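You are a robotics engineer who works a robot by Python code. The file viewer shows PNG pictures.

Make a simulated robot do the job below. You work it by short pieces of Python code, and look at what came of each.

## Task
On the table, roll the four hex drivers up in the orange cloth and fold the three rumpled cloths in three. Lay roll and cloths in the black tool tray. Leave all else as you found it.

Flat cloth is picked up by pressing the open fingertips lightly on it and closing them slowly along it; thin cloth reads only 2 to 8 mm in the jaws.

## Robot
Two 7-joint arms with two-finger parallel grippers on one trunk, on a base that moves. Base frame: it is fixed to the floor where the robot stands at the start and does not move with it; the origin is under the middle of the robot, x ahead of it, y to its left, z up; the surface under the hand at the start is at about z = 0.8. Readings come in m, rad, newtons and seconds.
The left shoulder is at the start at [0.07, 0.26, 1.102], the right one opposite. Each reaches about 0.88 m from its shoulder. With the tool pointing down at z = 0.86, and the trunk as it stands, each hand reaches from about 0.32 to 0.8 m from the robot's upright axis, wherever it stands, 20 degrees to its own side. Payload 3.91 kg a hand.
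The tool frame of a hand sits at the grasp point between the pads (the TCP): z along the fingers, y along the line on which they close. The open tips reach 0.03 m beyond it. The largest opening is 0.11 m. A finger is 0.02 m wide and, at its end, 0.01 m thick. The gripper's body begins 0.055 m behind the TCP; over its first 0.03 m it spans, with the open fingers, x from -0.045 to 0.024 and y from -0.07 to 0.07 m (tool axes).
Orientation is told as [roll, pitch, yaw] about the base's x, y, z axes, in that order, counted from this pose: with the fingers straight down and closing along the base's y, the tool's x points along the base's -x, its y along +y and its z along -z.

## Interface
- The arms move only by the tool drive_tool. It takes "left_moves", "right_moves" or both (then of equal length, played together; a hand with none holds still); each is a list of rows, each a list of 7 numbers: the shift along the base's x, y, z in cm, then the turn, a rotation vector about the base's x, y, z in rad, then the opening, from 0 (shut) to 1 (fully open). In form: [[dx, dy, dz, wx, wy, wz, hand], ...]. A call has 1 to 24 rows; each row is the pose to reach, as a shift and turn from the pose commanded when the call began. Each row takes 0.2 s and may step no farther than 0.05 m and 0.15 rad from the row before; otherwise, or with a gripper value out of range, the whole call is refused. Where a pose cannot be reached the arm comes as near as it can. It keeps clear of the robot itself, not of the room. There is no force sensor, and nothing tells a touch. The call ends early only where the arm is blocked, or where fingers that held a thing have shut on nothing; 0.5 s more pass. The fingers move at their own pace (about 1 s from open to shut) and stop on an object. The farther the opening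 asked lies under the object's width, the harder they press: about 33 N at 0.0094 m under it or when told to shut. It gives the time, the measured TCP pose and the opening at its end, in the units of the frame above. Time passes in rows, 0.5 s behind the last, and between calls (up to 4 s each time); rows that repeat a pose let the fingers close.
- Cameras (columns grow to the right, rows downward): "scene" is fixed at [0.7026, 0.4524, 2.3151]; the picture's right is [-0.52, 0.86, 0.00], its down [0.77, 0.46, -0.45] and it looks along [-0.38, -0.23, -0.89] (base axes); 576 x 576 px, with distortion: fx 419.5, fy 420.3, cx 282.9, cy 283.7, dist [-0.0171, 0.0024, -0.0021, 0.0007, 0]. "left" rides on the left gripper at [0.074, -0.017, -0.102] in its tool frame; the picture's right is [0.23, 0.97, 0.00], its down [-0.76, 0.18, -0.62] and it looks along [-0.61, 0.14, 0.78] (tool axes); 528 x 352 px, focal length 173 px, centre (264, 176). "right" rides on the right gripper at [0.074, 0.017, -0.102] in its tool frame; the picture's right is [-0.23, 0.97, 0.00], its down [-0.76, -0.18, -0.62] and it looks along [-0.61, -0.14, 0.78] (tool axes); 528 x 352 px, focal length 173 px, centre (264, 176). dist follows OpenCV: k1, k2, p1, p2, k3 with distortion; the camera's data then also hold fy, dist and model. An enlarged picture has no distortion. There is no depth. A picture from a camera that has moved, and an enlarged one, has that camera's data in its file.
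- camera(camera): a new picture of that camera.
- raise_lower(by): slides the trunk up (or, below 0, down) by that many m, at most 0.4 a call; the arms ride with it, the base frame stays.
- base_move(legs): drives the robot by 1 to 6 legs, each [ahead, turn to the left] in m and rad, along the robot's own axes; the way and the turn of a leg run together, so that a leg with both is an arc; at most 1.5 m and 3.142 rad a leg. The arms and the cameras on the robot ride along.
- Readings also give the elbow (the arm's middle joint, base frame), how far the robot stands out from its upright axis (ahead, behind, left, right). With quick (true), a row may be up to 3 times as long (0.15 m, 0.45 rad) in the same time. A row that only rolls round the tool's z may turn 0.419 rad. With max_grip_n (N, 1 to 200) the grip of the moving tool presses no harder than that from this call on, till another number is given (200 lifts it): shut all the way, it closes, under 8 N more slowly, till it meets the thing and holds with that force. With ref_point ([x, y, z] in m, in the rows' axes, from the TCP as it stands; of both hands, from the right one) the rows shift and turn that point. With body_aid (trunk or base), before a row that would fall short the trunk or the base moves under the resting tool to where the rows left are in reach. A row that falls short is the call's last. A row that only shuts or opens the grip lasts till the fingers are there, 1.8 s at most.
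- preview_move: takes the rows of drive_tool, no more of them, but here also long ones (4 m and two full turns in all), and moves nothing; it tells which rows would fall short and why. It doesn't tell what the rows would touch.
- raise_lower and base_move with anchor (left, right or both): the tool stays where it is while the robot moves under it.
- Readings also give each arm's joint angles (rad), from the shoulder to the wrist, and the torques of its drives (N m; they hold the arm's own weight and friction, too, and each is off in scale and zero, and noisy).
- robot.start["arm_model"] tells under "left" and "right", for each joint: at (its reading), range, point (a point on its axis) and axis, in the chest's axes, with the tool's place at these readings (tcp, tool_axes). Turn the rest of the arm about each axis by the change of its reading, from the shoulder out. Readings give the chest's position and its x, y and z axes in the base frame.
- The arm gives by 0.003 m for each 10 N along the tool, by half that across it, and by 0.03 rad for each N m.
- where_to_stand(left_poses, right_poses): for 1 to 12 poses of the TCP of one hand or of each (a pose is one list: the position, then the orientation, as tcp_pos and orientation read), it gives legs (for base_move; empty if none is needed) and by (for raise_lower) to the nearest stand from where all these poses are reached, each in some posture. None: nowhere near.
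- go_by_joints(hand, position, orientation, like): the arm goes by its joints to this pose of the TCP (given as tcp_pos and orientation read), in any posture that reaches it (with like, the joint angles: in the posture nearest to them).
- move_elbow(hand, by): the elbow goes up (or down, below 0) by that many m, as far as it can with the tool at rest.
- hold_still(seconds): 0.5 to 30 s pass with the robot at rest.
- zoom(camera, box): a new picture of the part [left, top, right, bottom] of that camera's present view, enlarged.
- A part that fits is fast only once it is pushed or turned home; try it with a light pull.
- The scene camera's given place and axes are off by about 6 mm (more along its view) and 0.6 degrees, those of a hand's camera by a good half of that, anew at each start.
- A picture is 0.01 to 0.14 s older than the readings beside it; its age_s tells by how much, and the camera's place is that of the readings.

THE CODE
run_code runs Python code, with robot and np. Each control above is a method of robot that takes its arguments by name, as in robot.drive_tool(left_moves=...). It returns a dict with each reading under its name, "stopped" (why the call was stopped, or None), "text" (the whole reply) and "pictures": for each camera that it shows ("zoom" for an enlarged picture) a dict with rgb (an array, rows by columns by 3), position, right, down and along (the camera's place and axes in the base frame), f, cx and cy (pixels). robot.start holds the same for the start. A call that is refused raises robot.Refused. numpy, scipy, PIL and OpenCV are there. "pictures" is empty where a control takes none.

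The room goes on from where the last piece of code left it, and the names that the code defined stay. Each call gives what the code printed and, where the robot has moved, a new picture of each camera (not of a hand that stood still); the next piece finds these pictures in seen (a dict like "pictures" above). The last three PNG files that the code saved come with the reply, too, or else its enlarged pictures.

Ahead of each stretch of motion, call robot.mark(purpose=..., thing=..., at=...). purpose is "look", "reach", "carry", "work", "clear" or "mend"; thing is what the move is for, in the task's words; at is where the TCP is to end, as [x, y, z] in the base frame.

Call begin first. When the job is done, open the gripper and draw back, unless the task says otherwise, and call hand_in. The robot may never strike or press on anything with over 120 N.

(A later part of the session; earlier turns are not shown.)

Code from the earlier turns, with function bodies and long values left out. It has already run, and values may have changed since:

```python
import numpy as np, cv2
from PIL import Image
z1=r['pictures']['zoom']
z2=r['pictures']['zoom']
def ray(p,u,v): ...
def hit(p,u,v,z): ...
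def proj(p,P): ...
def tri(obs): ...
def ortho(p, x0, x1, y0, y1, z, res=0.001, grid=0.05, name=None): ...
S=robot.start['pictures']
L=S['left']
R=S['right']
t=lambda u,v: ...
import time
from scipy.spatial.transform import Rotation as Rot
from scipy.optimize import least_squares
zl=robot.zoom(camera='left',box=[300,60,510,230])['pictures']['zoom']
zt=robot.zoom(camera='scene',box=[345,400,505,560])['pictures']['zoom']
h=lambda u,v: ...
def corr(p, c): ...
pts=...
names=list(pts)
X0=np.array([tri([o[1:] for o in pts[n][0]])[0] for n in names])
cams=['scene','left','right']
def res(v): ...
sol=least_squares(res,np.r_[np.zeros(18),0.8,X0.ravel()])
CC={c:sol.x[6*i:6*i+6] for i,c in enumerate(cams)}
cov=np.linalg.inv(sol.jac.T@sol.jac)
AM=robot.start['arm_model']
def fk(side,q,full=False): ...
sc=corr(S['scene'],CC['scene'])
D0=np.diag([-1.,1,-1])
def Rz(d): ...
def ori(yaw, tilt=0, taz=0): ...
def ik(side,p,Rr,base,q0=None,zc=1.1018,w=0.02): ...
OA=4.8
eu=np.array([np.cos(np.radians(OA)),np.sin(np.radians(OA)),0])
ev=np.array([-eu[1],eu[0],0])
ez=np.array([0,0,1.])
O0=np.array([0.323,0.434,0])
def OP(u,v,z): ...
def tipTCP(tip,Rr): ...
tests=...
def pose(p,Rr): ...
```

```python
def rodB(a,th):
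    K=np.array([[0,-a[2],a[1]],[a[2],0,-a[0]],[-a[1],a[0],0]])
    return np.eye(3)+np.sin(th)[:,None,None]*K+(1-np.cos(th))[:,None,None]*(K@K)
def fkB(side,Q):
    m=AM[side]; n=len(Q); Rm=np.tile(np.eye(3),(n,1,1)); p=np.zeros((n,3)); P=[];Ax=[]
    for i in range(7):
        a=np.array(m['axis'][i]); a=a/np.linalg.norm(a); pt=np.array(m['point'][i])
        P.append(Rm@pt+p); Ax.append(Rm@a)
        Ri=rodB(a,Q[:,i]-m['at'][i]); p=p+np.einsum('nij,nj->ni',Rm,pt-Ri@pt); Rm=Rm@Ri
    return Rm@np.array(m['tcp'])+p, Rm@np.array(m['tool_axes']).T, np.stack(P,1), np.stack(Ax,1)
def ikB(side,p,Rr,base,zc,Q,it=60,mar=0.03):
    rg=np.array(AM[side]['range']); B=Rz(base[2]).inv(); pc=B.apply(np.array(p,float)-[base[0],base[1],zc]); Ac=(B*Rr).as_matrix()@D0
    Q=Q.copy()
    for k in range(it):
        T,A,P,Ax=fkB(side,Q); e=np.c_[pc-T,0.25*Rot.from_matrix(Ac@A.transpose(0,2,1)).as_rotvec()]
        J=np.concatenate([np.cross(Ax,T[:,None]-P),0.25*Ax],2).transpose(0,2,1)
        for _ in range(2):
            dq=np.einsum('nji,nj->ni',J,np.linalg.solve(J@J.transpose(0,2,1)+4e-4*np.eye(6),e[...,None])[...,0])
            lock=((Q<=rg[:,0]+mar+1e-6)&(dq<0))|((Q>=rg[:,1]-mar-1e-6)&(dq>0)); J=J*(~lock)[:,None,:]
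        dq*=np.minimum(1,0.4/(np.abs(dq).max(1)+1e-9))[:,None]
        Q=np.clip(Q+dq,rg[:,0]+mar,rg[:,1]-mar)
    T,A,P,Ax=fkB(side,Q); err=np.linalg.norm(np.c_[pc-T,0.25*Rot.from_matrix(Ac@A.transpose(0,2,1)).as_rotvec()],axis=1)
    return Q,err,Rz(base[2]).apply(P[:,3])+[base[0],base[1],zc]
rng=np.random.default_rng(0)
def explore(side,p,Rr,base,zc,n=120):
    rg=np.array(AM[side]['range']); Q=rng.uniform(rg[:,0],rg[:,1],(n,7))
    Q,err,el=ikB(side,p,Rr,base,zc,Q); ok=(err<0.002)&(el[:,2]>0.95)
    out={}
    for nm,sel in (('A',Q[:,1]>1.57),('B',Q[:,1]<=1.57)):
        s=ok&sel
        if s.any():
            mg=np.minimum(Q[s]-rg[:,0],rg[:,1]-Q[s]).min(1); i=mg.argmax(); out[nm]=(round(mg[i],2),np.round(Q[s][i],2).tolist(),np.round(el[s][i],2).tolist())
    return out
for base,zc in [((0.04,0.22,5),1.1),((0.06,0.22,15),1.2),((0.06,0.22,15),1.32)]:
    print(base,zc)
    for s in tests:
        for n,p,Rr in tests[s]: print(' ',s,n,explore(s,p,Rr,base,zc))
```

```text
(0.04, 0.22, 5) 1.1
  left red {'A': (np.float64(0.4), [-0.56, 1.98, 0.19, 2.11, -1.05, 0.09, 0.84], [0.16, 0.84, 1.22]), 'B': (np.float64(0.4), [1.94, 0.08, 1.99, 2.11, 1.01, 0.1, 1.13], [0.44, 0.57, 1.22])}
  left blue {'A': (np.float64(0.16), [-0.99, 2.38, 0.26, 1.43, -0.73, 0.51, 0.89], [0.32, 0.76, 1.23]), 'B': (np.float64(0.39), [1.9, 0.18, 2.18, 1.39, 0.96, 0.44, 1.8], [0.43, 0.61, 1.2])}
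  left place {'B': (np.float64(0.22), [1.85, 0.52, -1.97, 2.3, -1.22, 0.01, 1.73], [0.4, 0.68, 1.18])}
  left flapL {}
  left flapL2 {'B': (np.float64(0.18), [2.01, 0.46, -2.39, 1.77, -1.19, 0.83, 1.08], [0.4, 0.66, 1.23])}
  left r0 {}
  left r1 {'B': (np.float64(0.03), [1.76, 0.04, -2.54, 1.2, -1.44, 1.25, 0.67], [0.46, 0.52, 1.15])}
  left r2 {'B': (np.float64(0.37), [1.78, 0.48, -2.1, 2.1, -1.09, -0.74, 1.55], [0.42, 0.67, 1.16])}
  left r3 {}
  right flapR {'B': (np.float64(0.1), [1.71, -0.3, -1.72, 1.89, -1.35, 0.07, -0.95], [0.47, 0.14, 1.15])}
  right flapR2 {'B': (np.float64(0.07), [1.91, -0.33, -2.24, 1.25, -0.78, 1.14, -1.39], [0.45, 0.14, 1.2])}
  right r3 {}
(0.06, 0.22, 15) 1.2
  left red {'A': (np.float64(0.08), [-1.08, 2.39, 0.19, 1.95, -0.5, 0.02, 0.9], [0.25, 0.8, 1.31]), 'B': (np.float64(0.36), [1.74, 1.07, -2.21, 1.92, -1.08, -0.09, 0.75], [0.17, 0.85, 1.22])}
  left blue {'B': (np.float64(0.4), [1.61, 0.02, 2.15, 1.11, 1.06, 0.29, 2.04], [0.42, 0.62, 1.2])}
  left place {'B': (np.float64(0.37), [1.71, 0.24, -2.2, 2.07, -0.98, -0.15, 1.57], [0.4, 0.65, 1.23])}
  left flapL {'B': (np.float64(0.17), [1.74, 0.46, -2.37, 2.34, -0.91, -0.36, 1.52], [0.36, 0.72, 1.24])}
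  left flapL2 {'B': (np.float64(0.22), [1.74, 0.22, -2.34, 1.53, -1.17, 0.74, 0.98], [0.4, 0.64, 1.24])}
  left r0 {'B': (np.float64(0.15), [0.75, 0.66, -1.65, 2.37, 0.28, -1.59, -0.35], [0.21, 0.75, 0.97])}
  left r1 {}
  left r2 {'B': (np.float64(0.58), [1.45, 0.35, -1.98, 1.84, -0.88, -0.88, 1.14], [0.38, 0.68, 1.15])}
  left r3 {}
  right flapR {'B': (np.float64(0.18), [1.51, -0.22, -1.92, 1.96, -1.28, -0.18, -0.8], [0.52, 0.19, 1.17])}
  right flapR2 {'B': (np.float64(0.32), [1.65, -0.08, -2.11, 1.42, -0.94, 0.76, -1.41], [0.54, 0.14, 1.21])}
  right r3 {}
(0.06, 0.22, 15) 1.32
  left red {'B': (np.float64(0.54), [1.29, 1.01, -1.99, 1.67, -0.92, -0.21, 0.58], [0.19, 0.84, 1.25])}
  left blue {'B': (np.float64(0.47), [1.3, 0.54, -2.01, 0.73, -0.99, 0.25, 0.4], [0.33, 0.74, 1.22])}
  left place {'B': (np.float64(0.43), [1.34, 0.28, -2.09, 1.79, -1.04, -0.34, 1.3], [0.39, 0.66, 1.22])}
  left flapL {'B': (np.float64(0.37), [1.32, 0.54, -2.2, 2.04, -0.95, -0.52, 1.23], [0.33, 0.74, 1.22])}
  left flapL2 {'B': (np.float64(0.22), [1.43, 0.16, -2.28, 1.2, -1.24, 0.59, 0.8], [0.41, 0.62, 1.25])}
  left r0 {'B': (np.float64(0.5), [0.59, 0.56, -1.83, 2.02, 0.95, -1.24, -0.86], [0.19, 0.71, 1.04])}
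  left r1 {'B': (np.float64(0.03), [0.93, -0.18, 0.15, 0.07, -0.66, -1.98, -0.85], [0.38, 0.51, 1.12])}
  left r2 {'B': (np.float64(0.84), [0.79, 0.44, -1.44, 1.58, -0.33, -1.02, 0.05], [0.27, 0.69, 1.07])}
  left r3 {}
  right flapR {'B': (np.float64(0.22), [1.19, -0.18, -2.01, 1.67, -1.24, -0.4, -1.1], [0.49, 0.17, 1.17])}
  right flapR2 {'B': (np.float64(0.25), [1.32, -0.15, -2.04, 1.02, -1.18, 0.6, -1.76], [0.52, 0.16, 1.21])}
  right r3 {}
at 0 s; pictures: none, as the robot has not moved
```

```python
def tiltrange(side,p,yaw,base,zc,lean=0,n=60):
    rg=np.array(AM[side]['range']); Q=rng.uniform(rg[:,0],rg[:,1],(n,7)); Q[:,1]=rng.uniform(-.3,1.2,n); Q[:,2]=rng.uniform(-2.5,-0.8,n); Q[:,0]=rng.uniform(0.5,2.4,n)
    def RR(tl): return ori(0,tl,OA)*ori(yaw,lean,OA+90)
    Q,err,el=ikB(side,p,RR(0),base,zc,Q,it=40,mar=0.08); ok=(err<0.002)&(Q[:,1]<1.57)&(Q[:,2]<0)&(el[:,2]>0.98)
    if not ok.any(): return None
    Q0=Q[ok][:8]; out=[]
    for sg in (-1,1):
        Q=Q0; last=0
        for tl in range(10,81,10):
            Q,err,el=ikB(side,p,RR(sg*tl),base,zc,Q,it=14,mar=0.08); ok=(err<0.002)&(el[:,2]>0.93)
            if not ok.any(): break
            Q=Q[ok]; last=sg*tl
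        out.append(last)
    return out
t0=time.time()
for base in [(0,0,0),(0,0,35),(0.05,0.22,-25),(0.05,0.22,5),(0.05,0.22,35)]:
    for zc in (1.1,1.22):
        print(base,zc,[(s,yw,[tiltrange(s,OP(u,.015,.83),yw,base,zc) for u in (0.05,0.12,0.2)]) for s,yw in (('left',-85),('right',-85))])
print(time.time()-t0)
```

```text
(0, 0, 0) 1.1 [('left', -85, [[-30, 20], [-30, 80], [-20, 80]]), ('right', -85, [None, None, None])]
(0, 0, 0) 1.22 [('left', -85, [[-40, 80], [-30, 80], [-20, 80]]), ('right', -85, [None, None, None])]
(0, 0, 35) 1.1 [('left', -85, [[-20, 80], [-10, 80], [-10, 10]]), ('right', -85, [None, None, None])]
(0, 0, 35) 1.22 [('left', -85, [[-20, 80], [-10, 80], [0, 60]]), ('right', -85, [None, None, None])]
(0.05, 0.22, -25) 1.1 [('left', -85, [None, None, [-50, 0]]), ('right', -85, [None, None, None])]
(0.05, 0.22, -25) 1.22 [('left', -85, [None, None, [-60, 20]]), ('right', -85, [None, None, None])]
(0.05, 0.22, 5) 1.1 [('left', -85, [None, [-50, 10], [-40, 40]]), ('right', -85, [None, None, None])]
(0.05, 0.22, 5) 1.22 [('left', -85, [[-60, 10], [-50, 30], [-40, 70]]), ('right', -85, [None, None, None])]
(0.05, 0.22, 35) 1.1 [('left', -85, [[-30, 40], [-20, 80], [0, 70]]), ('right', -85, [[-80, 20], [-80, 30], [-80, 40]])]
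(0.05, 0.22, 35) 1.22 [('left', -85, [[-30, 70], [-20, 50], [0, 80]]), ('right', -85, [[-80, 20], [-80, 30], [-50, 40]])]
3.6178770065307617
at 0 s; pictures: none, as the robot has not moved
```

```python
for base in [(0.0,0.2,5),(0.04,0.2,5),(0.0,0.2,12),(0.03,0.14,5)]:
    for zc in (1.22,1.3):
        print(base,zc,[(lean,[tiltrange('left',OP(u,.015,.83),-85,base,zc,lean) for u in (0.11,0.17,0.23)]) for lean in (-15,0,15)])
base=(0.02,0.2,8)
for zc in (1.22,1.28):
  for s in tests:
    for n,p,Rr in tests[s]:
        if n in('red','blue','place','flapL','flapL2','flapR','flapR2'): print(zc,s,n,explore(s,p,Rr,base,zc).get('B'))
```

```text
(0.0, 0.2, 5) 1.22 [(-15, [[-50, 80], [-40, 80], [-20, 80]]), (0, [[-40, 70], [-30, 70], [-20, 80]]), (15, [[-40, 30], [-30, 40], [-20, 50]])]
(0.0, 0.2, 5) 1.3 [(-15, [[-40, 80], [-30, 80], [-20, 80]]), (0, [[-40, 80], [-30, 80], [-20, 80]]), (15, [[-30, 30], [-20, 80], [-10, 80]])]
(0.04, 0.2, 5) 1.22 [(-15, [[-60, 80], [-40, 80], [-30, 80]]), (0, [[-50, 30], [-40, 70], [-30, 80]]), (15, [[-40, 20], [-30, 30], [-20, 40]])]
(0.04, 0.2, 5) 1.3 [(-15, [[-50, 80], [-40, 80], [-30, 80]]), (0, [[-50, 30], [-40, 80], [-20, 80]]), (15, [[-40, 30], [-30, 40], [-20, 80]])]
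(0.0, 0.2, 12) 1.22 [(-15, [[-40, 80], [-30, 80], [-20, 80]]), (0, [[-40, 70], [-30, 80], [-10, 80]]), (15, [[-30, 30], [-20, 50], [-10, 80]])]
(0.0, 0.2, 12) 1.3 [(-15, [[-40, 80], [-30, 80], [-20, 80]]), (0, [[-30, 80], [-20, 80], [-20, 80]]), (15, [[-30, 40], [-20, 80], [-20, 80]])]
(0.03, 0.14, 5) 1.22 [(-15, [[-50, 80], [-40, 80], [-30, 80]]), (0, [[-50, 60], [-40, 80], [-30, 80]]), (15, [[-40, 30], [-30, 40], [-20, 80]])]
(0.03, 0.14, 5) 1.3 [(-15, [[-50, 80], [-30, 80], [-20, 80]]), (0, [[-40, 80], [-30, 80], [-20, 80]]), (15, [[-40, 30], [-30, 70], [-20, 80]])]
1.22 left red (np.float64(0.42), [1.62, 0.06, 2.1, 1.8, 1.04, -0.07, 1.39], [0.42, 0.57, 1.22])
1.22 left blue (np.float64(0.39), [1.54, 0.75, -2.14, 0.91, -1.07, 0.33, 0.46], [0.31, 0.74, 1.19])
1.22 left place (np.float64(0.34), [1.57, 0.47, -2.06, 2.0, -1.12, -0.2, 1.43], [0.38, 0.66, 1.21])
1.22 left flapL (np.float64(0.19), [1.69, 0.67, -2.38, 2.27, -0.91, -0.36, 1.38], [0.33, 0.73, 1.24])
1.22 left flapL2 (np.float64(0.17), [1.7, 0.34, -2.4, 1.43, -1.19, 0.74, 0.89], [0.4, 0.62, 1.25])
1.22 right flapR (np.float64(0.12), [1.41, -0.28, -1.86, 1.64, -1.34, -0.17, -1.16], [0.45, 0.13, 1.15])
1.22 right flapR2 None
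1.28 left red (np.float64(0.48), [1.37, 1.17, -1.98, 1.68, -0.99, -0.14, 0.57], [0.17, 0.82, 1.23])
1.28 left blue (np.float64(0.45), [1.37, 0.67, -2.07, 0.72, -1.02, 0.34, 0.39], [0.32, 0.72, 1.2])
1.28 left place (np.float64(0.44), [1.46, 0.44, -2.11, 1.88, -1.03, -0.27, 1.33], [0.38, 0.65, 1.22])
1.28 left flapL (np.float64(0.39), [1.38, 0.75, -2.11, 2.12, -1.04, -0.46, 1.24], [0.3, 0.74, 1.21])
1.28 left flapL2 (np.float64(0.2), [1.53, 0.33, -2.3, 1.26, -1.26, 0.64, 0.79], [0.4, 0.62, 1.24])
1.28 right flapR (np.float64(0.12), [1.26, -0.28, -1.91, 1.5, -1.3, -0.28, -1.29], [0.44, 0.13, 1.16])
1.28 right flapR2 None
at 0 s; pictures: none, as the robot has not moved
```

```python
ST=dict(robot.start)
CMD={}
def sync(r,sides=('left','right')):
    for s in sides:
        g=CMD[s][2] if s in CMD else 0.11
        CMD[s]=[np.array(r[s+'_tcp_pos'],float),Rot.from_euler('xyz',r[s+'_orientation']),g]
sync(ST)
PIC={}
def keep(r):
    ST.update({k:v for k,v in r.items() if k!='pictures'})
    for k,v in (r.get('pictures') or {}).items():
        if k in CC: PIC[k]=corr(v,CC[k])
def show(r=None,q=False):
    r=r or ST
    print('t',r.get('time_s'),'stopped',r.get('stopped'))
    for s in ('left','right'):
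        print(' ',s,np.array(r[s+'_tcp_pos']),np.round(np.degrees(r[s+'_orientation']),1),'gap',r[s+'_finger_gap'],'q',np.round(r[s+'_joint angles'],2),'el',r[s+'_elbow'])
def W(p=None,R=None,g=None,v=0.042,n=None,b=0.0): return dict(p=p,R=R,g=g,v=v,n=n,b=b)
def plan(wl,rs=0.135,start=None):
    # wl: {side:[W..]} of equal length. Corners are rounded by b (m). Returns absolute rows.
    sides=list(wl); K=len(wl[sides[0]]); P={}
    for s in sides:
        cur=list((start or CMD)[s]); P[s]=[cur]
        for w in wl[s]:
            cur=[cur[0] if w['p'] is None else np.array(w['p'],float),cur[1] if w['R'] is None else w['R'],cur[2] if w['g'] is None else w['g']]; P[s].append(cur)
    ns=[]
    for k in range(K):
        n=1
        for s in sides:
            a,b=P[s][k],P[s][k+1]; w=wl[s][k]
            n=max(n,int(np.ceil(np.linalg.norm(b[0]-a[0])/w['v']-1e-6)),int(np.ceil((b[1]*a[1].inv()).magnitude()/rs-1e-6)),w['n'] or 1)
        ns.append(n)
    out={}
    for s in sides:
        rows=[P[s][0]]; idx=[]
        for k in range(K):
            a,b=P[s][k],P[s][k+1]; rv=(b[1]*a[1].inv()).as_rotvec()
            for i in range(1,ns[k]+1):
                f=i/ns[k]; rows.append([a[0]+f*(b[0]-a[0]),Rot.from_rotvec(rv*f)*a[1],a[2]+f*(b[2]-a[2])])
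            idx.append(len(rows)-1)
        pos=np.array([r[0] for r in rows]); new=pos.copy()
        for k in range(K-1):
            if wl[s][k]['b']>0:
                i=idx[k]; d=0.25*(pos[i-1]+pos[i+1])-0.5*pos[i]; nd=np.linalg.norm(d)
                new[i]=pos[i]+d*min(1,wl[s][k]['b']/(nd+1e-9))
        out[s]=[[new[i],rows[i][1],rows[i][2]] for i in range(1,len(rows))]
    return out
def rel(rows,c): return [list(map(float,np.r_[(p-c[0])*100,(Rr*c[1].inv()).as_rotvec(),np.clip(g/0.11,0,1)])) for p,Rr,g in rows]
def prev(rows):
    n=len(next(iter(rows.values()))); ix=np.unique(np.linspace(0,n-1,min(n,24)).round().astype(int))
    r=robot.preview_move(**{s+'_moves':rel([rows[s][i] for i in ix],CMD[s]) for s in rows}); print('rows',n,'|',r['text'][:700]); return r
def run(rows,**kw):
    n=len(next(iter(rows.values()))); m=int(np.ceil(n/24)); cuts=np.linspace(0,n,m+1).round().astype(int)
    for a,b in zip(cuts[:-1],cuts[1:]):
        r=robot.drive_tool(**{s+'_moves':rel(rows[s][a:b],CMD[s]) for s in rows},**kw); keep(r)
        bad=bool(r['stopped'])
        for s in rows:
            CMD[s]=list(rows[s][b-1]); e=np.linalg.norm(np.array(r[s+'_tcp_pos'])-CMD[s][0]); er=(Rot.from_euler('xyz',r[s+'_orientation'])*CMD[s][1].inv()).magnitude()
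            if e>0.008 or er>0.06: bad=True; print('OFF',s,round(e,4),round(er,3))
        if bad:
            print(r['text']); sync(r,list(rows)); raise RuntimeError('move fell short')
    return r
def go(left=None,right=None,rs=0.135,**kw):
    return run(plan({s:w for s,w in (('left',left),('right',right)) if w},rs),**kw)
def mark(purpose,thing,at): robot.mark(purpose=purpose,thing=thing,at=[round(float(x),3) for x in at])
def cam(c):
    p=corr(robot.camera(camera=c)['pictures'][c],CC[c]); PIC[c]=p; return p
def zoom(c,box): return corr(robot.zoom(camera=c,box=[int(b) for b in box])['pictures']['zoom'],CC[c])
def zoomat(c,P,half):
    p=cam(c); uv,_=proj(p,np.array(P)); H,Wd=p['rgb'].shape[:2]; hw=half*Wd/H
    u=np.clip(uv[0],hw,Wd-hw); v=np.clip(uv[1],half,H-half)
    return zoom(c,[u-hw,v-half,u+hw,v+half])
def save(p,name,k=2):
    im=p['rgb'] if isinstance(p,dict) else p
    Image.fromarray(im).resize((int(im.shape[1]*k),int(im.shape[0]*k)),Image.LANCZOS).save(name)
# drivers (handle centre, heading tip->butt) from the corrected scene picture
ztc=corr(zt,CC['scene'])
DR={}
for n,(a,b,c) in dict(red=((278,222),(400,262),(602,331)),yellow=((257,361),(381,396),(591,456)),green=((236,505),(364,535),(577,586)),blue=((214,656),(346,679),(563,721))).items():
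    A_,B_,C_=[hit(ztc,*h(*x),0.811) for x in (a,b,c)]; d=C_-A_
    DR[n]=((B_+C_)/2,np.degrees(np.arctan2(d[1],d[0]))); print(n,DR[n],np.linalg.norm(d),np.linalg.norm(C_-B_))
BASE=(0.04,0.2,8)
# pre-grasp over red as seen from the present stand
pw=DR['red'][0]*[1,1,0]+[0.0,-0.03,1.06]; prel=Rz(-8).apply(pw-[0.04,0.2,0.12]); Rrel=ori(DR['red'][1]-180-8)
rg=np.array(AM['left']['range']); qB,e,el=ikB('left',prel,Rrel,(0,0,0),1.1018,np.array([[1.7,1.0,-2.1,2.0,-1.0,0,0.7]])); print(prel,qB,e,el)
qA=np.array(AM['left']['at'])
T,A,P,_=fkB('left',qA+np.linspace(0,1,9)[:,None]*(qB[0]-qA)); print(np.c_[T+[0,0,1.1018],P[:,3]+[0,0,1.1018]])
```

```text
red (array([0.3568, 0.7578, 0.811 ]), np.float64(102.14092338627947)) 0.15640236450902584 0.09702375253279809
yellow (array([0.4136, 0.7739, 0.811 ]), np.float64(105.2190107105325)) 0.15699557263196648 0.09822902386298359
green (array([0.4704, 0.79  , 0.811 ]), np.float64(107.96606751451789)) 0.1565330251405792 0.0973730841456061
blue (array([0.5271, 0.8061, 0.811 ]), np.float64(110.86661260637624)) 0.15669028753961878 0.09712656351152661
[0.3872 0.4786 0.94  ] [[ 2.5422  1.1718 -2.4584  2.1121 -1.4356  0.3016  0.8751]] [0.] [[0.1829 0.601  1.2247]]
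[[0.3803 0.478  1.0467 0.1419 0.5436 1.3438]
 [0.3327 0.5355 1.0296 0.0667 0.5809 1.3047]
 [0.3028 0.5525 0.9848 0.0241 0.6096 1.2426]
 [0.2999 0.5356 0.9344 0.0193 0.6287 1.1768]
 [0.3174 0.499  0.8969 0.0476 0.6382 1.1263]
 [0.3424 0.4609 0.8798 0.0956 0.6387 1.1049]
 [0.3652 0.4384 0.8818 0.1453 0.6317 1.1181]
 [0.3818 0.4433 0.9014 0.179  0.6186 1.1618]
 [0.3872 0.4786 0.94   0.1829 0.601  1.2247]]
at 0 s; pictures: none, as the robot has not moved
```

```python
mark('reach','red hex driver',pw)
t0=time.time()
r=robot.raise_lower(by=0.12); keep(r); sync(r); show(r); print(r['chest position'])
r=robot.go_by_joints(hand='left',position=[0.387,0.479,1.06],orientation=list(map(float,Rrel.as_euler('xyz'))),like=[1.85,1.1,-2.2,2.05,-1.1,0.0,0.72]); keep(r); sync(r); show(r); print(r['stands out'])
print(time.time()-t0)
```

```text
t 2.0 stopped None
  left [0.3812 0.4792 1.1654] [-0.1  0.1  0. ] gap 0.11 q [-0.17  2.27  0.26  2.05 -1.24  0.62  2.32] el [0.142, 0.544, 1.463]
  right [0.3134 0.0515 1.1763] [ 0.1  0.  -0.1] gap 0.11 q [ 2.3  -0.09 -1.51  1.98 -1.22  0.65 -2.5 ] el [0.347, -0.196, 1.473]
[0.0006, 0.0005, 1.2217]
t 7.6 stopped None
  left [0.3873 0.4796 1.0591] [ -0.1  -0.1 -85.8] gap 0.11 q [ 2.51  1.19 -2.41  2.11 -1.46  0.3   0.87] el [0.183, 0.603, 1.338]
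  right [0.313  0.0513 1.177 ] [ 0.1  0.  -0.1] gap 0.11 q [ 2.31 -0.09 -1.51  1.98 -1.21  0.65 -2.5 ] el [0.346, -0.196, 1.475]
[0.46, 0.28, 0.68, 0.32]
8.273556232452393
at 8 s; pictures: scene, right, left
```

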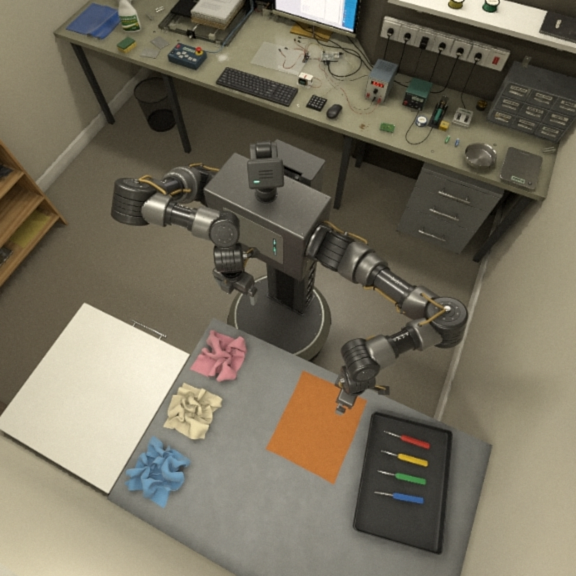

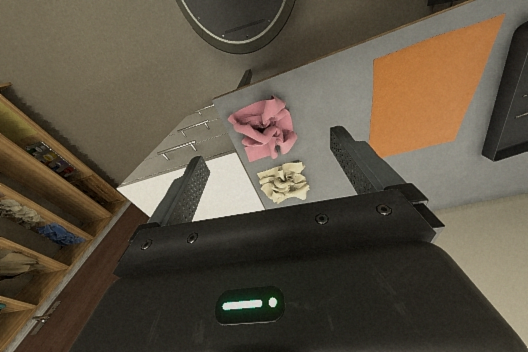

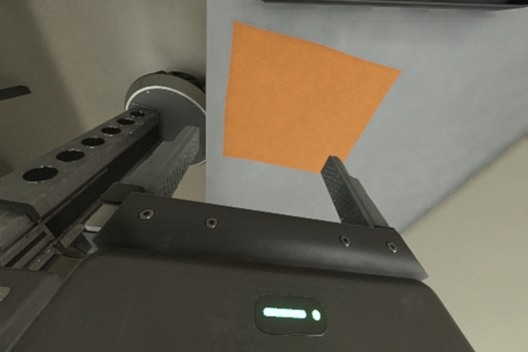

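```python
RAW=[dict(seen)]
r=robot.base_move(legs=[[0,1.373],[0.204,0],[0,-1.373+0.14]]); keep(r); sync(r); show(r); print(r['robot x, y, heading'],r['chest position'],r['stands out'])
```

```text
t 15.8 stopped None
  left [0.3529 0.7316 1.0593] [ -0.1  -0.2 -77.3] gap 0.11 q [ 2.51  1.19 -2.4   2.11 -1.47  0.3   0.87] el [0.134, 0.825, 1.338]
  right [0.3421 0.2971 1.1764] [0.  0.  8.3] gap 0.11 q [ 2.31 -0.09 -1.51  1.98 -1.21  0.65 -2.5 ] el [0.411, 0.057, 1.474]
[0.0403, 0.1977, 0.147] [0.0397, 0.2016, 1.2219] [0.46, 0.28, 0.68, 0.32]
at 16 s; pictures: scene, right, left
```

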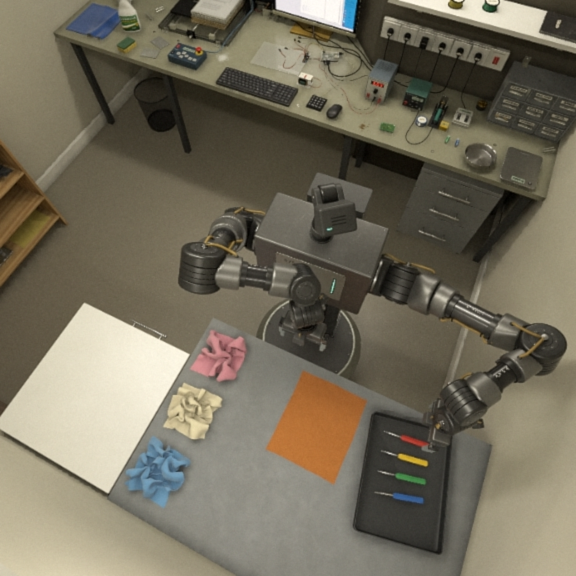

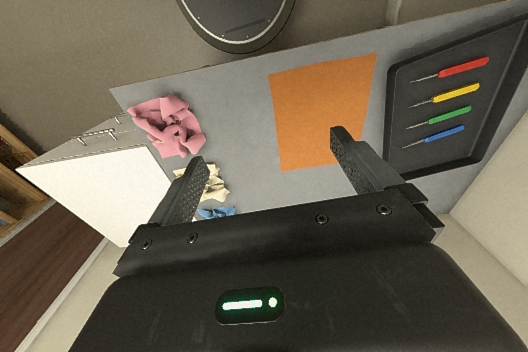

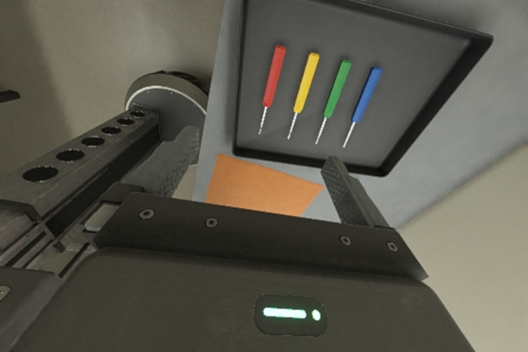

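```python
RAW.append(dict(seen))
zl2=robot.zoom(camera='left',box=[190,0,490,200])['pictures']['zoom']
zr2=robot.zoom(camera='right',box=[250,10,520,190])['pictures']['zoom']
save(zl2,'a.png',3); save(zr2,'b.png',3); save(RAW[0]['left'],'c.png',3)
```

```text
at 16 s; pictures: a.png, b.png, c.png
```

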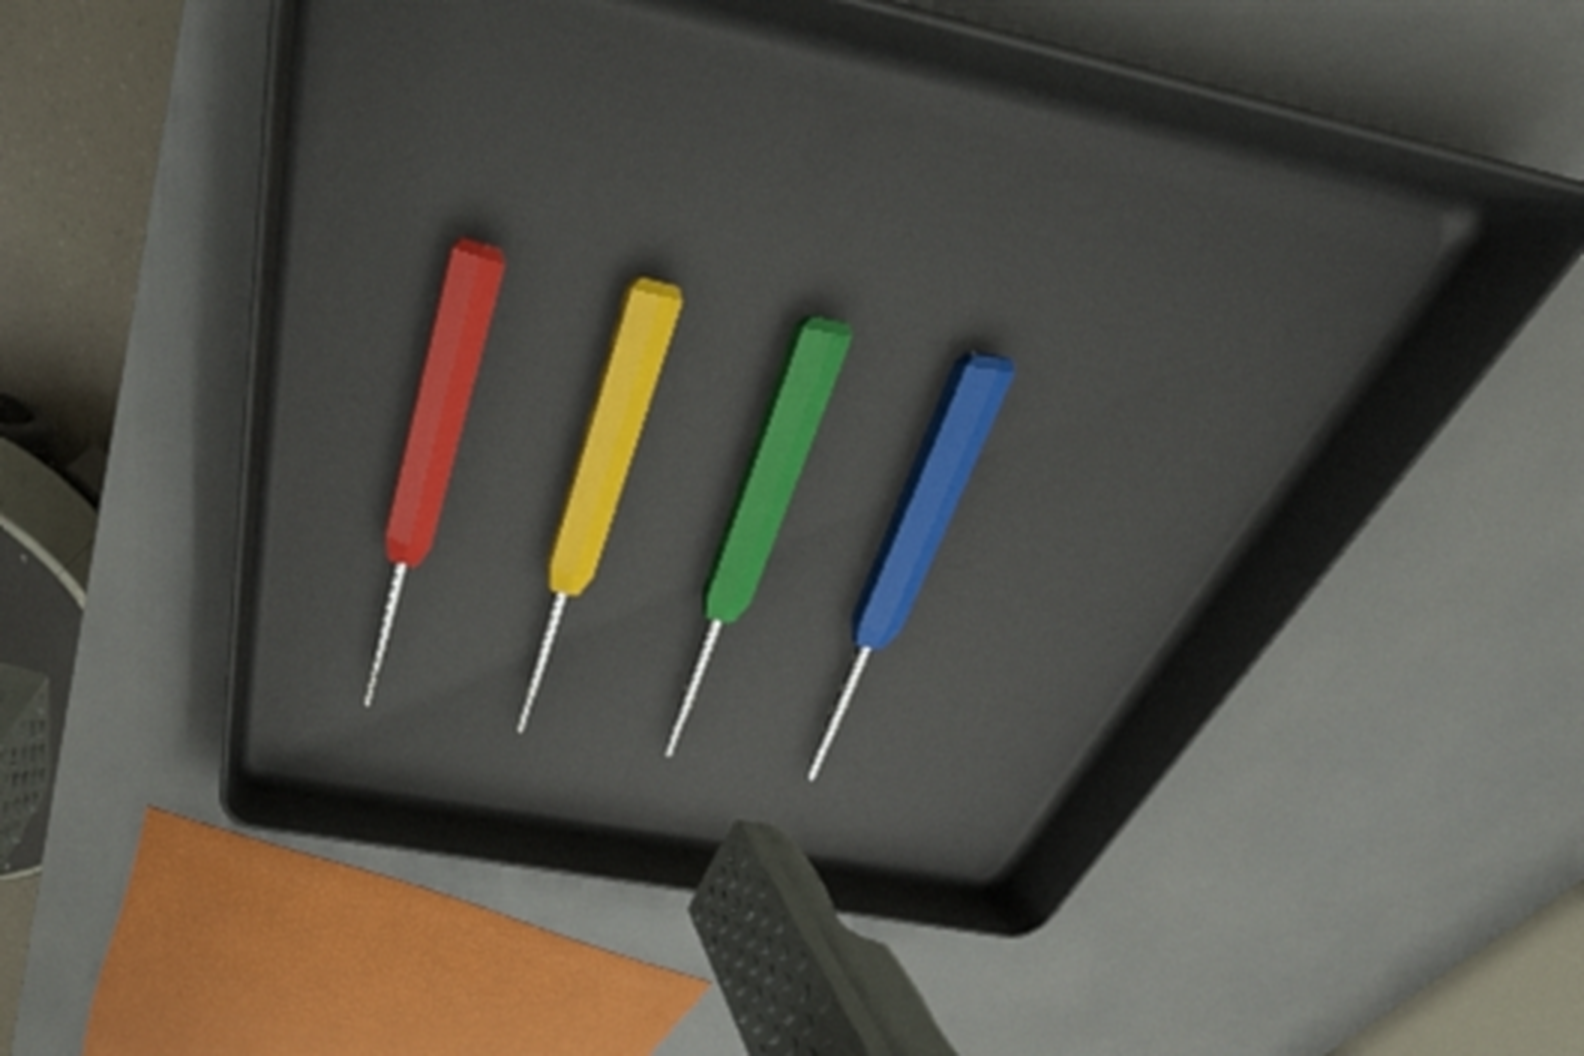

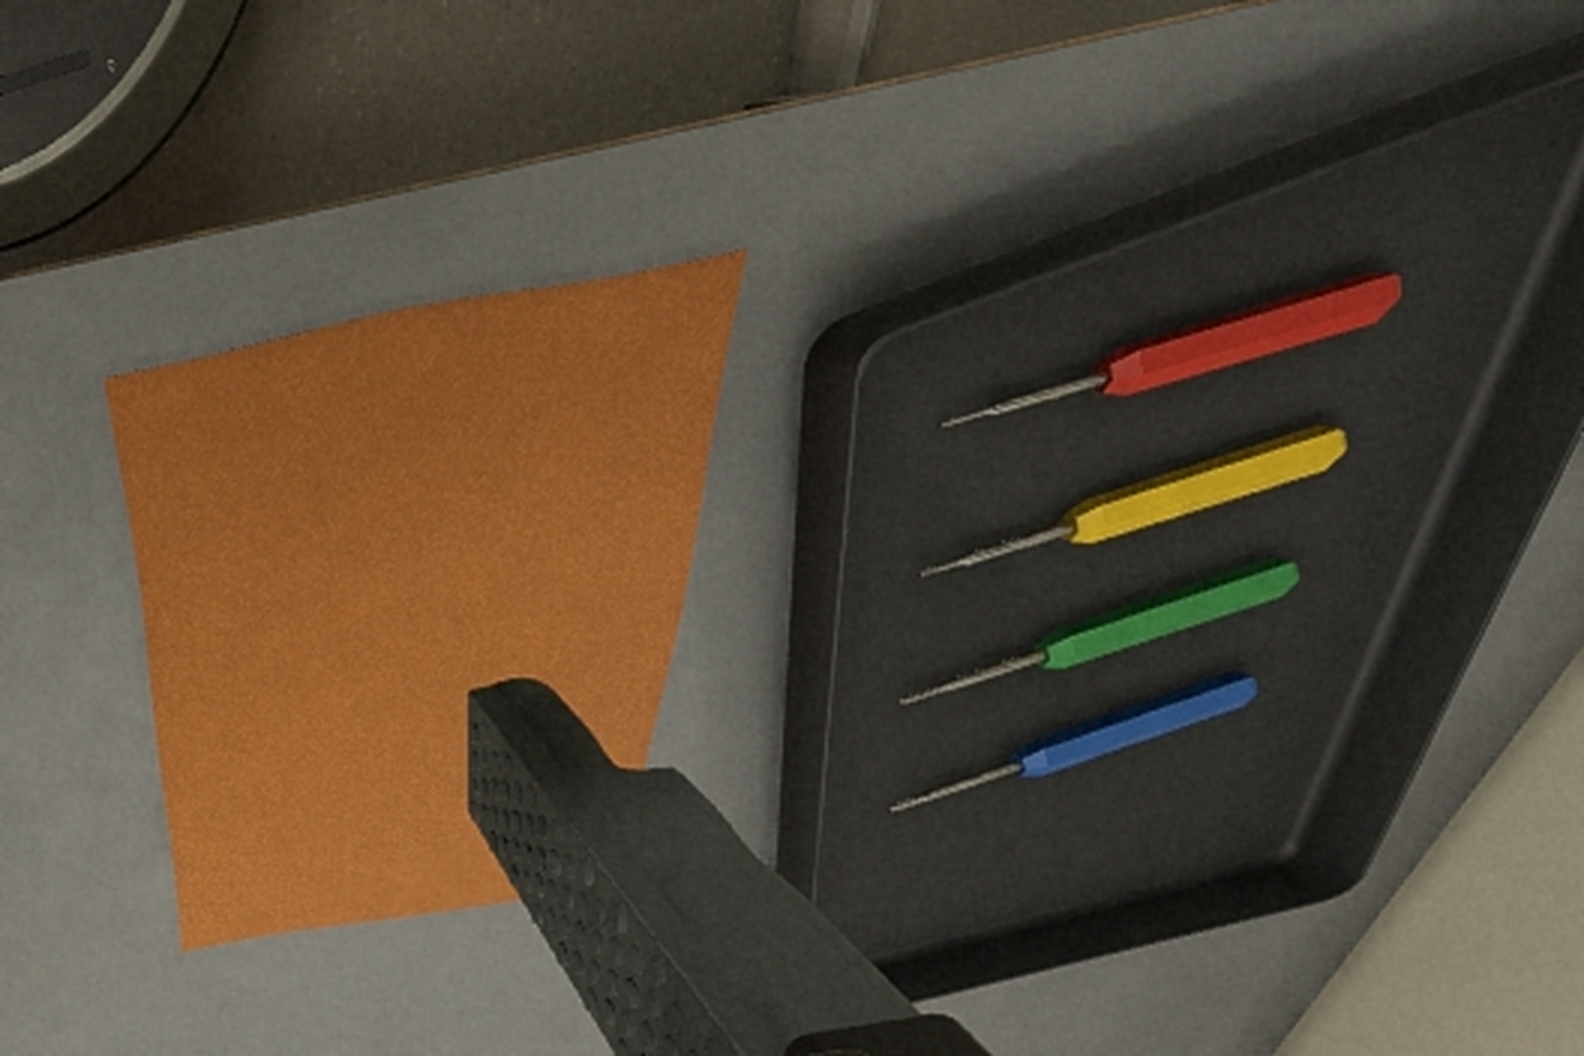

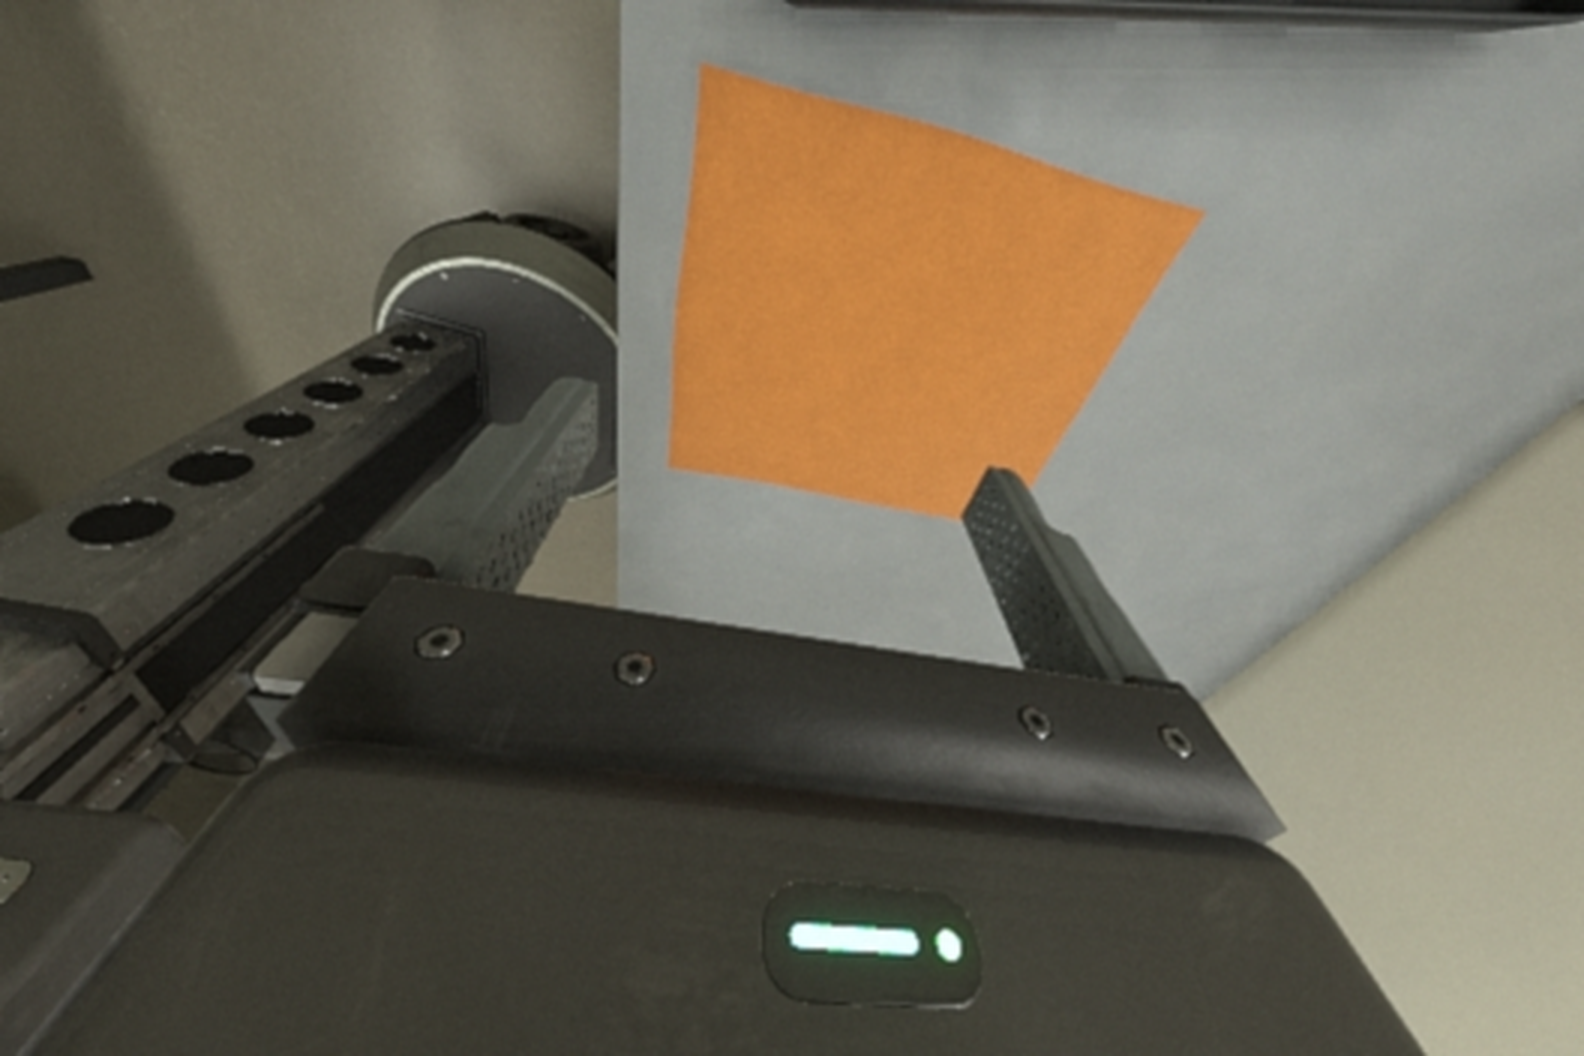

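```python
L1=RAW[0]['left']
pts['NR'][0].extend([('left',L1,*t(669,467)),('right',zr2,*t(106,378))])
pts['FL'][0].extend([('left',L1,*t(1205,212)),('left',zl2,*t(711,983))])
pts['FR'][0].extend([('right',zr2,*t(184,951))])
pts['NL']=([('left',L,*t(959,181)),('left',L1,*t(701,63)),('left',zl2,*t(148,805)),('right',zr2,*t(746,249))],0.001)
pts['rt'][0].extend([('left',zl2,*t(367,706)),('right',zr2,*t(941,426))])
pts['yt'][0].extend([('left',zl2,*t(520,732)),('right',zr2,*t(921,574))])
pts['gt']=([('left',zl2,*t(669,756)),('right',zr2,*t(901,702)),('scene',zt,*h(236,505))],None)
pts['bt']=([('left',zl2,*t(812,779)),('right',zr2,*t(891,808)),('scene',zt,*h(214,656))],None)
def BA():
    global names,CC
    names=list(pts); X0=np.array([tri([o[1:] for o in pts[n][0]])[0] for n in names])
    sol=least_squares(res,np.r_[np.zeros(18),0.8,X0.ravel()])
    CC={c:sol.x[6*i:6*i+6] for i,c in enumerate(cams)}
    print(CC,sol.x[18],sol.cost); cov=np.linalg.inv(sol.jac.T@sol.jac); print('sd z',cov[18,18]**.5)
    for n,x in zip(names,sol.x[19:].reshape(-1,3)): print(n,x)
BA()
zc_=corr(zl2,CC['left'])
for n,(a,b) in dict(red=((367,706),(480,247)),yellow=((520,732),(657,286)),green=((669,756),(829,326)),blue=((812,779),(988,363))).items():
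    A_,C_=[hit(zc_,*t(*x),0.811) for x in (a,b)]; d=C_-A_; l=np.linalg.norm(d)
    DR[n]=(A_+d/l*0.108,np.degrees(np.arctan2(d[1],d[0]))); print(n,DR[n],l)
print('handle width',np.linalg.norm(hit(zc_,*t(420,392),0.811)-hit(zc_,*t(470,404),0.811)))
```

```text
{'scene': array([-0.0083, -0.0004,  0.0106, -0.001 ,  0.0024,  0.0031]), 'left': array([ 0.0013,  0.    ,  0.0005,  0.    , -0.0009,  0.0012]), 'right': array([-0.0001,  0.0005,  0.0017, -0.0008,  0.0009, -0.0022])} 0.7988059490121133 11.39084325833752
sd z 0.0021993878131205836
NR [0.3343 0.3082 0.7998]
FL [0.6105 0.5818 0.7995]
FR [0.6311 0.3327 0.8006]
rt [0.3798 0.6505 0.8111]
yt [0.4416 0.6681 0.8113]
rn [0.3672 0.7085 0.8123]
yn [0.4264 0.7248 0.8129]
gn [0.4852 0.742  0.8113]
tNL [0.2727 0.8432 0.8361]
tNR [0.3447 0.5936 0.8344]
tFL [0.6197 0.9433 0.8352]
pk [ 0.5391 -0.0496  0.801 ]
tab [ 0.3305 -0.0907  0.7983]
cr [ 0.59   -0.0389  0.7995]
NL [0.3126 0.5575 0.7996]
gt [0.5039 0.6855 0.8107]
bt [0.5655 0.7036 0.811 ]
red (array([0.3575, 0.7559, 0.811 ]), np.float64(101.91104693612431)) 0.15427167754180637
yellow (array([0.4142, 0.7719, 0.811 ]), np.float64(104.79631437857478)) 0.15435105052573497
green (array([0.4717, 0.7883, 0.811 ]), np.float64(107.47868426986814)) 0.15369654352313747
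blue (array([0.5277, 0.8041, 0.811 ]), np.float64(110.76764320649721)) 0.15350649823959547
handle width 0.017105059733709335
at 16 s; pictures: none, as the robot has not moved
```

```python
ZT=0.7995
O0=np.array([0.3235,0.433,0])
def dgrasp(n):
    c,a=DR[n]; d=np.array([np.cos(np.radians(a)),np.sin(np.radians(a)),0])
    return (c-0.008*d)*[1,1,0]+[0,0,0.837],ori(a-180)
p,Rg=dgrasp('red')
rows=plan({'left':[W(p+[0,0,0.06],Rg,0.04),W(p+[0,0,0.012],v=0.026),W(p)]})
prev(rows)
mark('reach','red hex driver',p)
r=run(rows); show(r)
save(PIC['left'],'a.png',2)
```

```text
rows 7 | every row is in reach
t 18.2 stopped None
  left [0.3598 0.7473 0.8378] [  0.1   0.  -78.1] gap 0.0397 q [ 1.65  1.22 -2.15  1.88 -1.08 -0.12  0.68] el [0.174, 0.834, 1.217]
  right [0.3423 0.2968 1.1764] [0.1 0.  8.3] gap 0.11 q [ 2.31 -0.09 -1.51  1.98 -1.21  0.65 -2.5 ] el [0.411, 0.057, 1.474]
Traceback (most recent call last):
  File "code15", line 12, in <module>
    save(PIC['left'],'a.png',2)
         ~~~^^^^^^^^
KeyError: 'left'
at 18 s; pictures: scene, left
```

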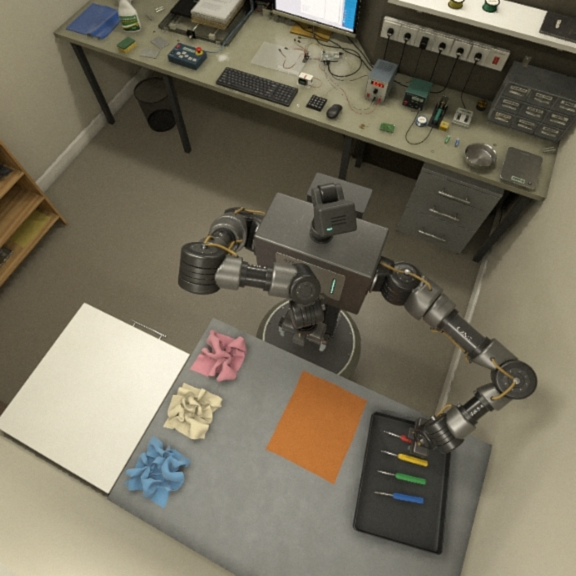

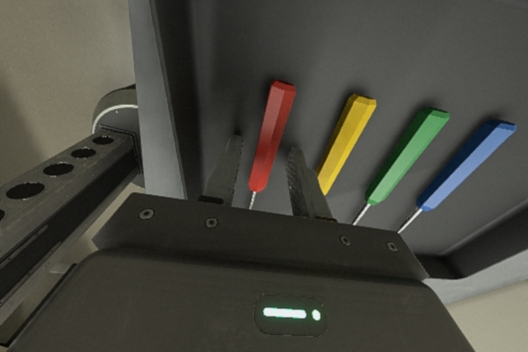

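```python
RD=ori(OA-90)
def grip(sides,g,N=None):
    kw={} if N is None else dict(max_grip_n=N)
    rows={s:[[CMD[s][0],CMD[s][1],g]] for s in sides}
    r=run(rows,**kw); print('gap',[r[s+'_finger_gap'] for s in sides]); return r
def carry_driver(q):
    p=CMD['left'][0]
    return plan({'left':[W(p+[0,0,0.012],n=1),W(p+[0,-0.005,0.06],v=0.03,b=0.01),W(q+[0,0.02,0.065],RD,v=0.045,b=0.01),W(q+[0,0,0.012],v=0.03),W(q)]})
grip(['left'],0.0,15)
q=OP(0.168,0.015,0.8365)
mark('carry','red hex driver',q)
r=run(carry_driver(q)); show(r)
z=zoomat('left',q-[0,0,0.03],70); save(z,'a.png',1.5)
z=zoomat('right',q-[0,0,0.03],45); save(z,'b.png',1.5)
```

```text
gap [0.0178]
t 23.4 stopped None
  left [0.4903 0.4611 0.8367] [ -0.2   0.2 -85.2] gap 0.0178 q [ 1.56  0.44 -2.    1.8  -1.15 -0.11  1.28] el [0.403, 0.653, 1.202]
  right [0.3423 0.2968 1.1764] [0.1 0.  8.3] gap 0.11 q [ 2.31 -0.09 -1.51  1.98 -1.21  0.66 -2.5 ] el [0.41, 0.056, 1.473]
at 23 s; pictures: scene, left, a.png, b.png
```

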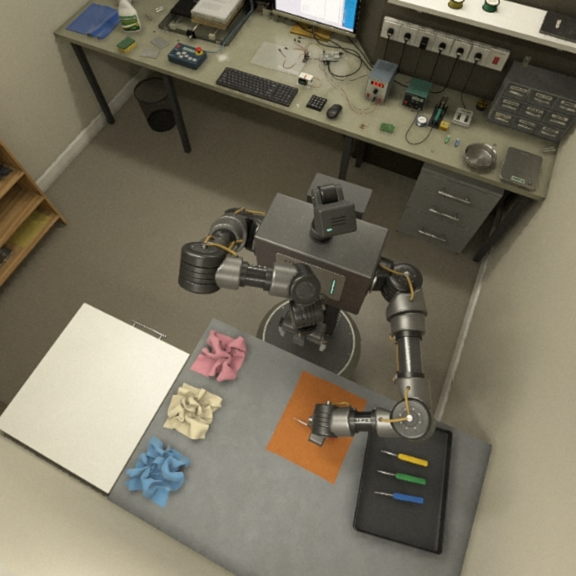

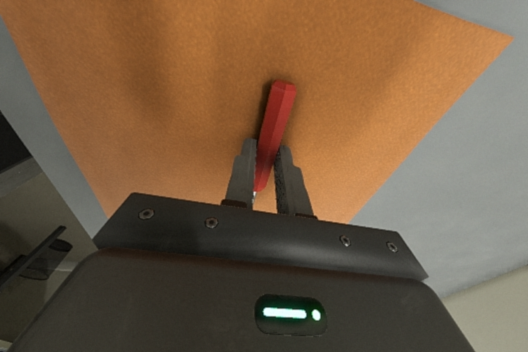

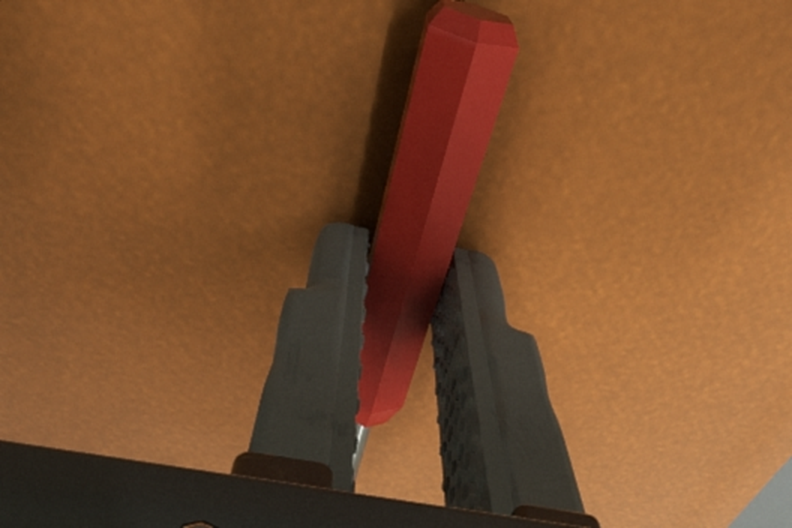

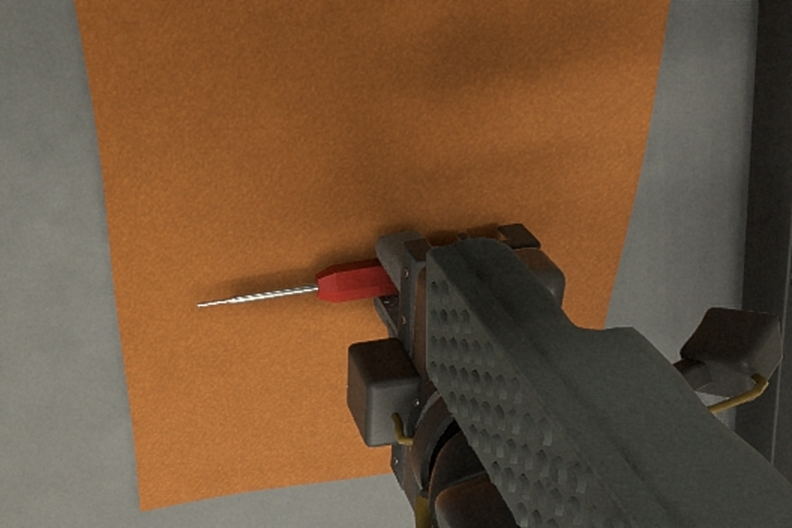

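```python
def fetch(n,gopen=0.027):
    q=CMD['left'][0]; p,Rg=dgrasp(n)
    mark('clear','hex driver',q+[0,0,0.06])
    go(left=[W(g=gopen),W(n=1),W(q+[0,0,0.02])]) if False else grip(['left'],gopen)
    mark('reach',n+' hex driver',p)
    go(left=[W(q+[0,0,0.015],n=1),W(q+[0,0.003,0.065],v=0.03,b=0.01),W(p+[0,-0.01,0.06],Rg,0.04,v=0.045,b=0.01),W(p+[0,0,0.012],v=0.026),W(p)])
    r=grip(['left'],0.0,15)
    assert 0.013<r['left_finger_gap']<0.021
fetch('yellow')
q=OP(0.207,0.015,0.836)
mark('carry','yellow hex driver',q)
r=run(carry_driver(q)); show(r)
z=zoomat('left',q-[0,0,0.03],70); save(z,'a.png',1.5)
z=zoomat('right',q-[0,0,0.03],45); save(z,'b.png',1.5)
```

```text
gap [0.0266]
gap [0.0178]
t 31.9 stopped None
  left [0.5292 0.4646 0.8361] [ -0.1   0.1 -85.2] gap 0.0178 q [ 1.55  0.39 -2.    1.63 -1.13 -0.04  1.17] el [0.41, 0.638, 1.204]
  right [0.3424 0.2965 1.1761] [0.1 0.  8.4] gap 0.11 q [ 2.3  -0.09 -1.51  1.98 -1.21  0.65 -2.49] el [0.412, 0.058, 1.475]
at 32 s; pictures: scene, left, a.png, b.png
```

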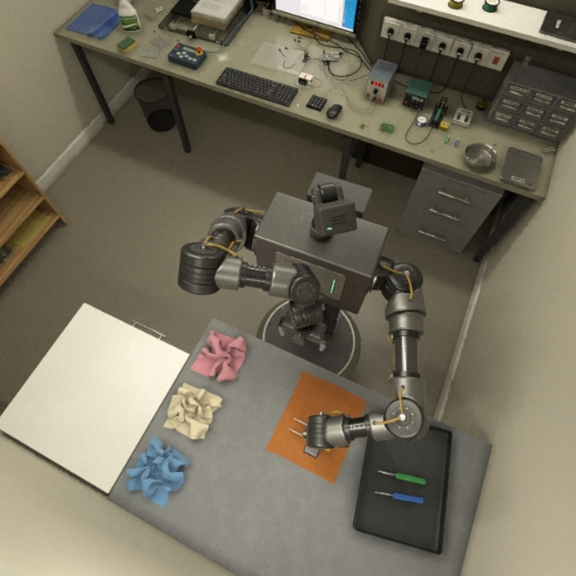

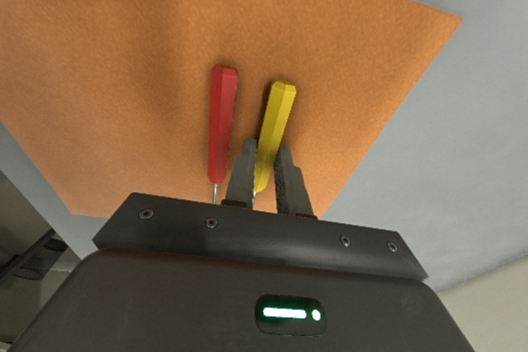

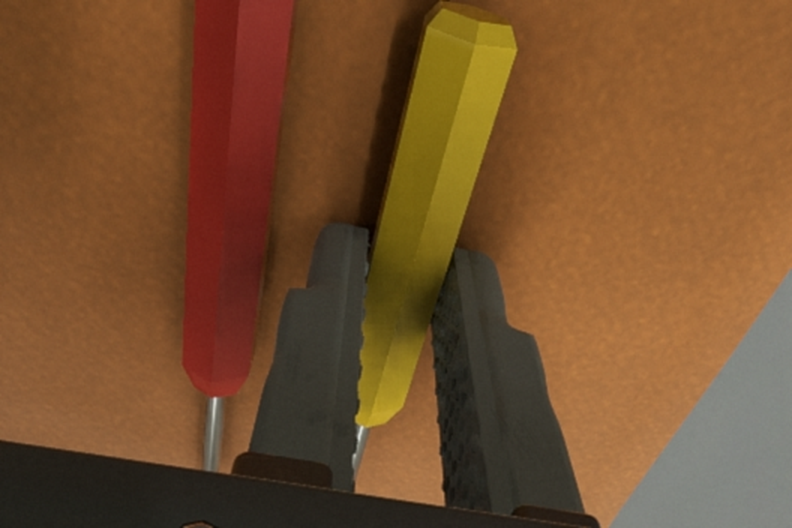

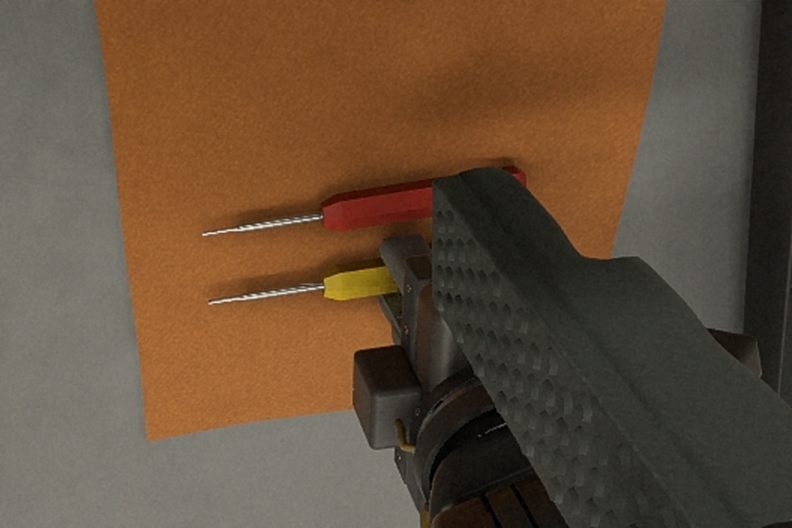

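```python
fetch('green')
q=OP(0.1875,0.015,0.848)
mark('carry','green hex driver',q)
r=run(carry_driver(q)); show(r)
z=zoomat('left',q-[0,0,0.03],70); save(z,'a.png',1.5)
z=zoomat('right',q-[0,0,0.03],45); save(z,'b.png',1.5)
```

```text
gap [0.0266]
gap [0.0178]
t 40.6 stopped None
  left [0.51   0.4627 0.8487] [  0.1   0.1 -85. ] gap 0.0178 q [ 1.58  0.42 -1.99  1.74 -1.16 -0.06  1.24] el [0.405, 0.649, 1.21]
  right [0.3423 0.2969 1.1764] [0.1 0.  8.3] gap 0.11 q [ 2.31 -0.09 -1.51  1.98 -1.21  0.65 -2.5 ] el [0.411, 0.057, 1.474]
at 41 s; pictures: scene, left, a.png, b.png
```

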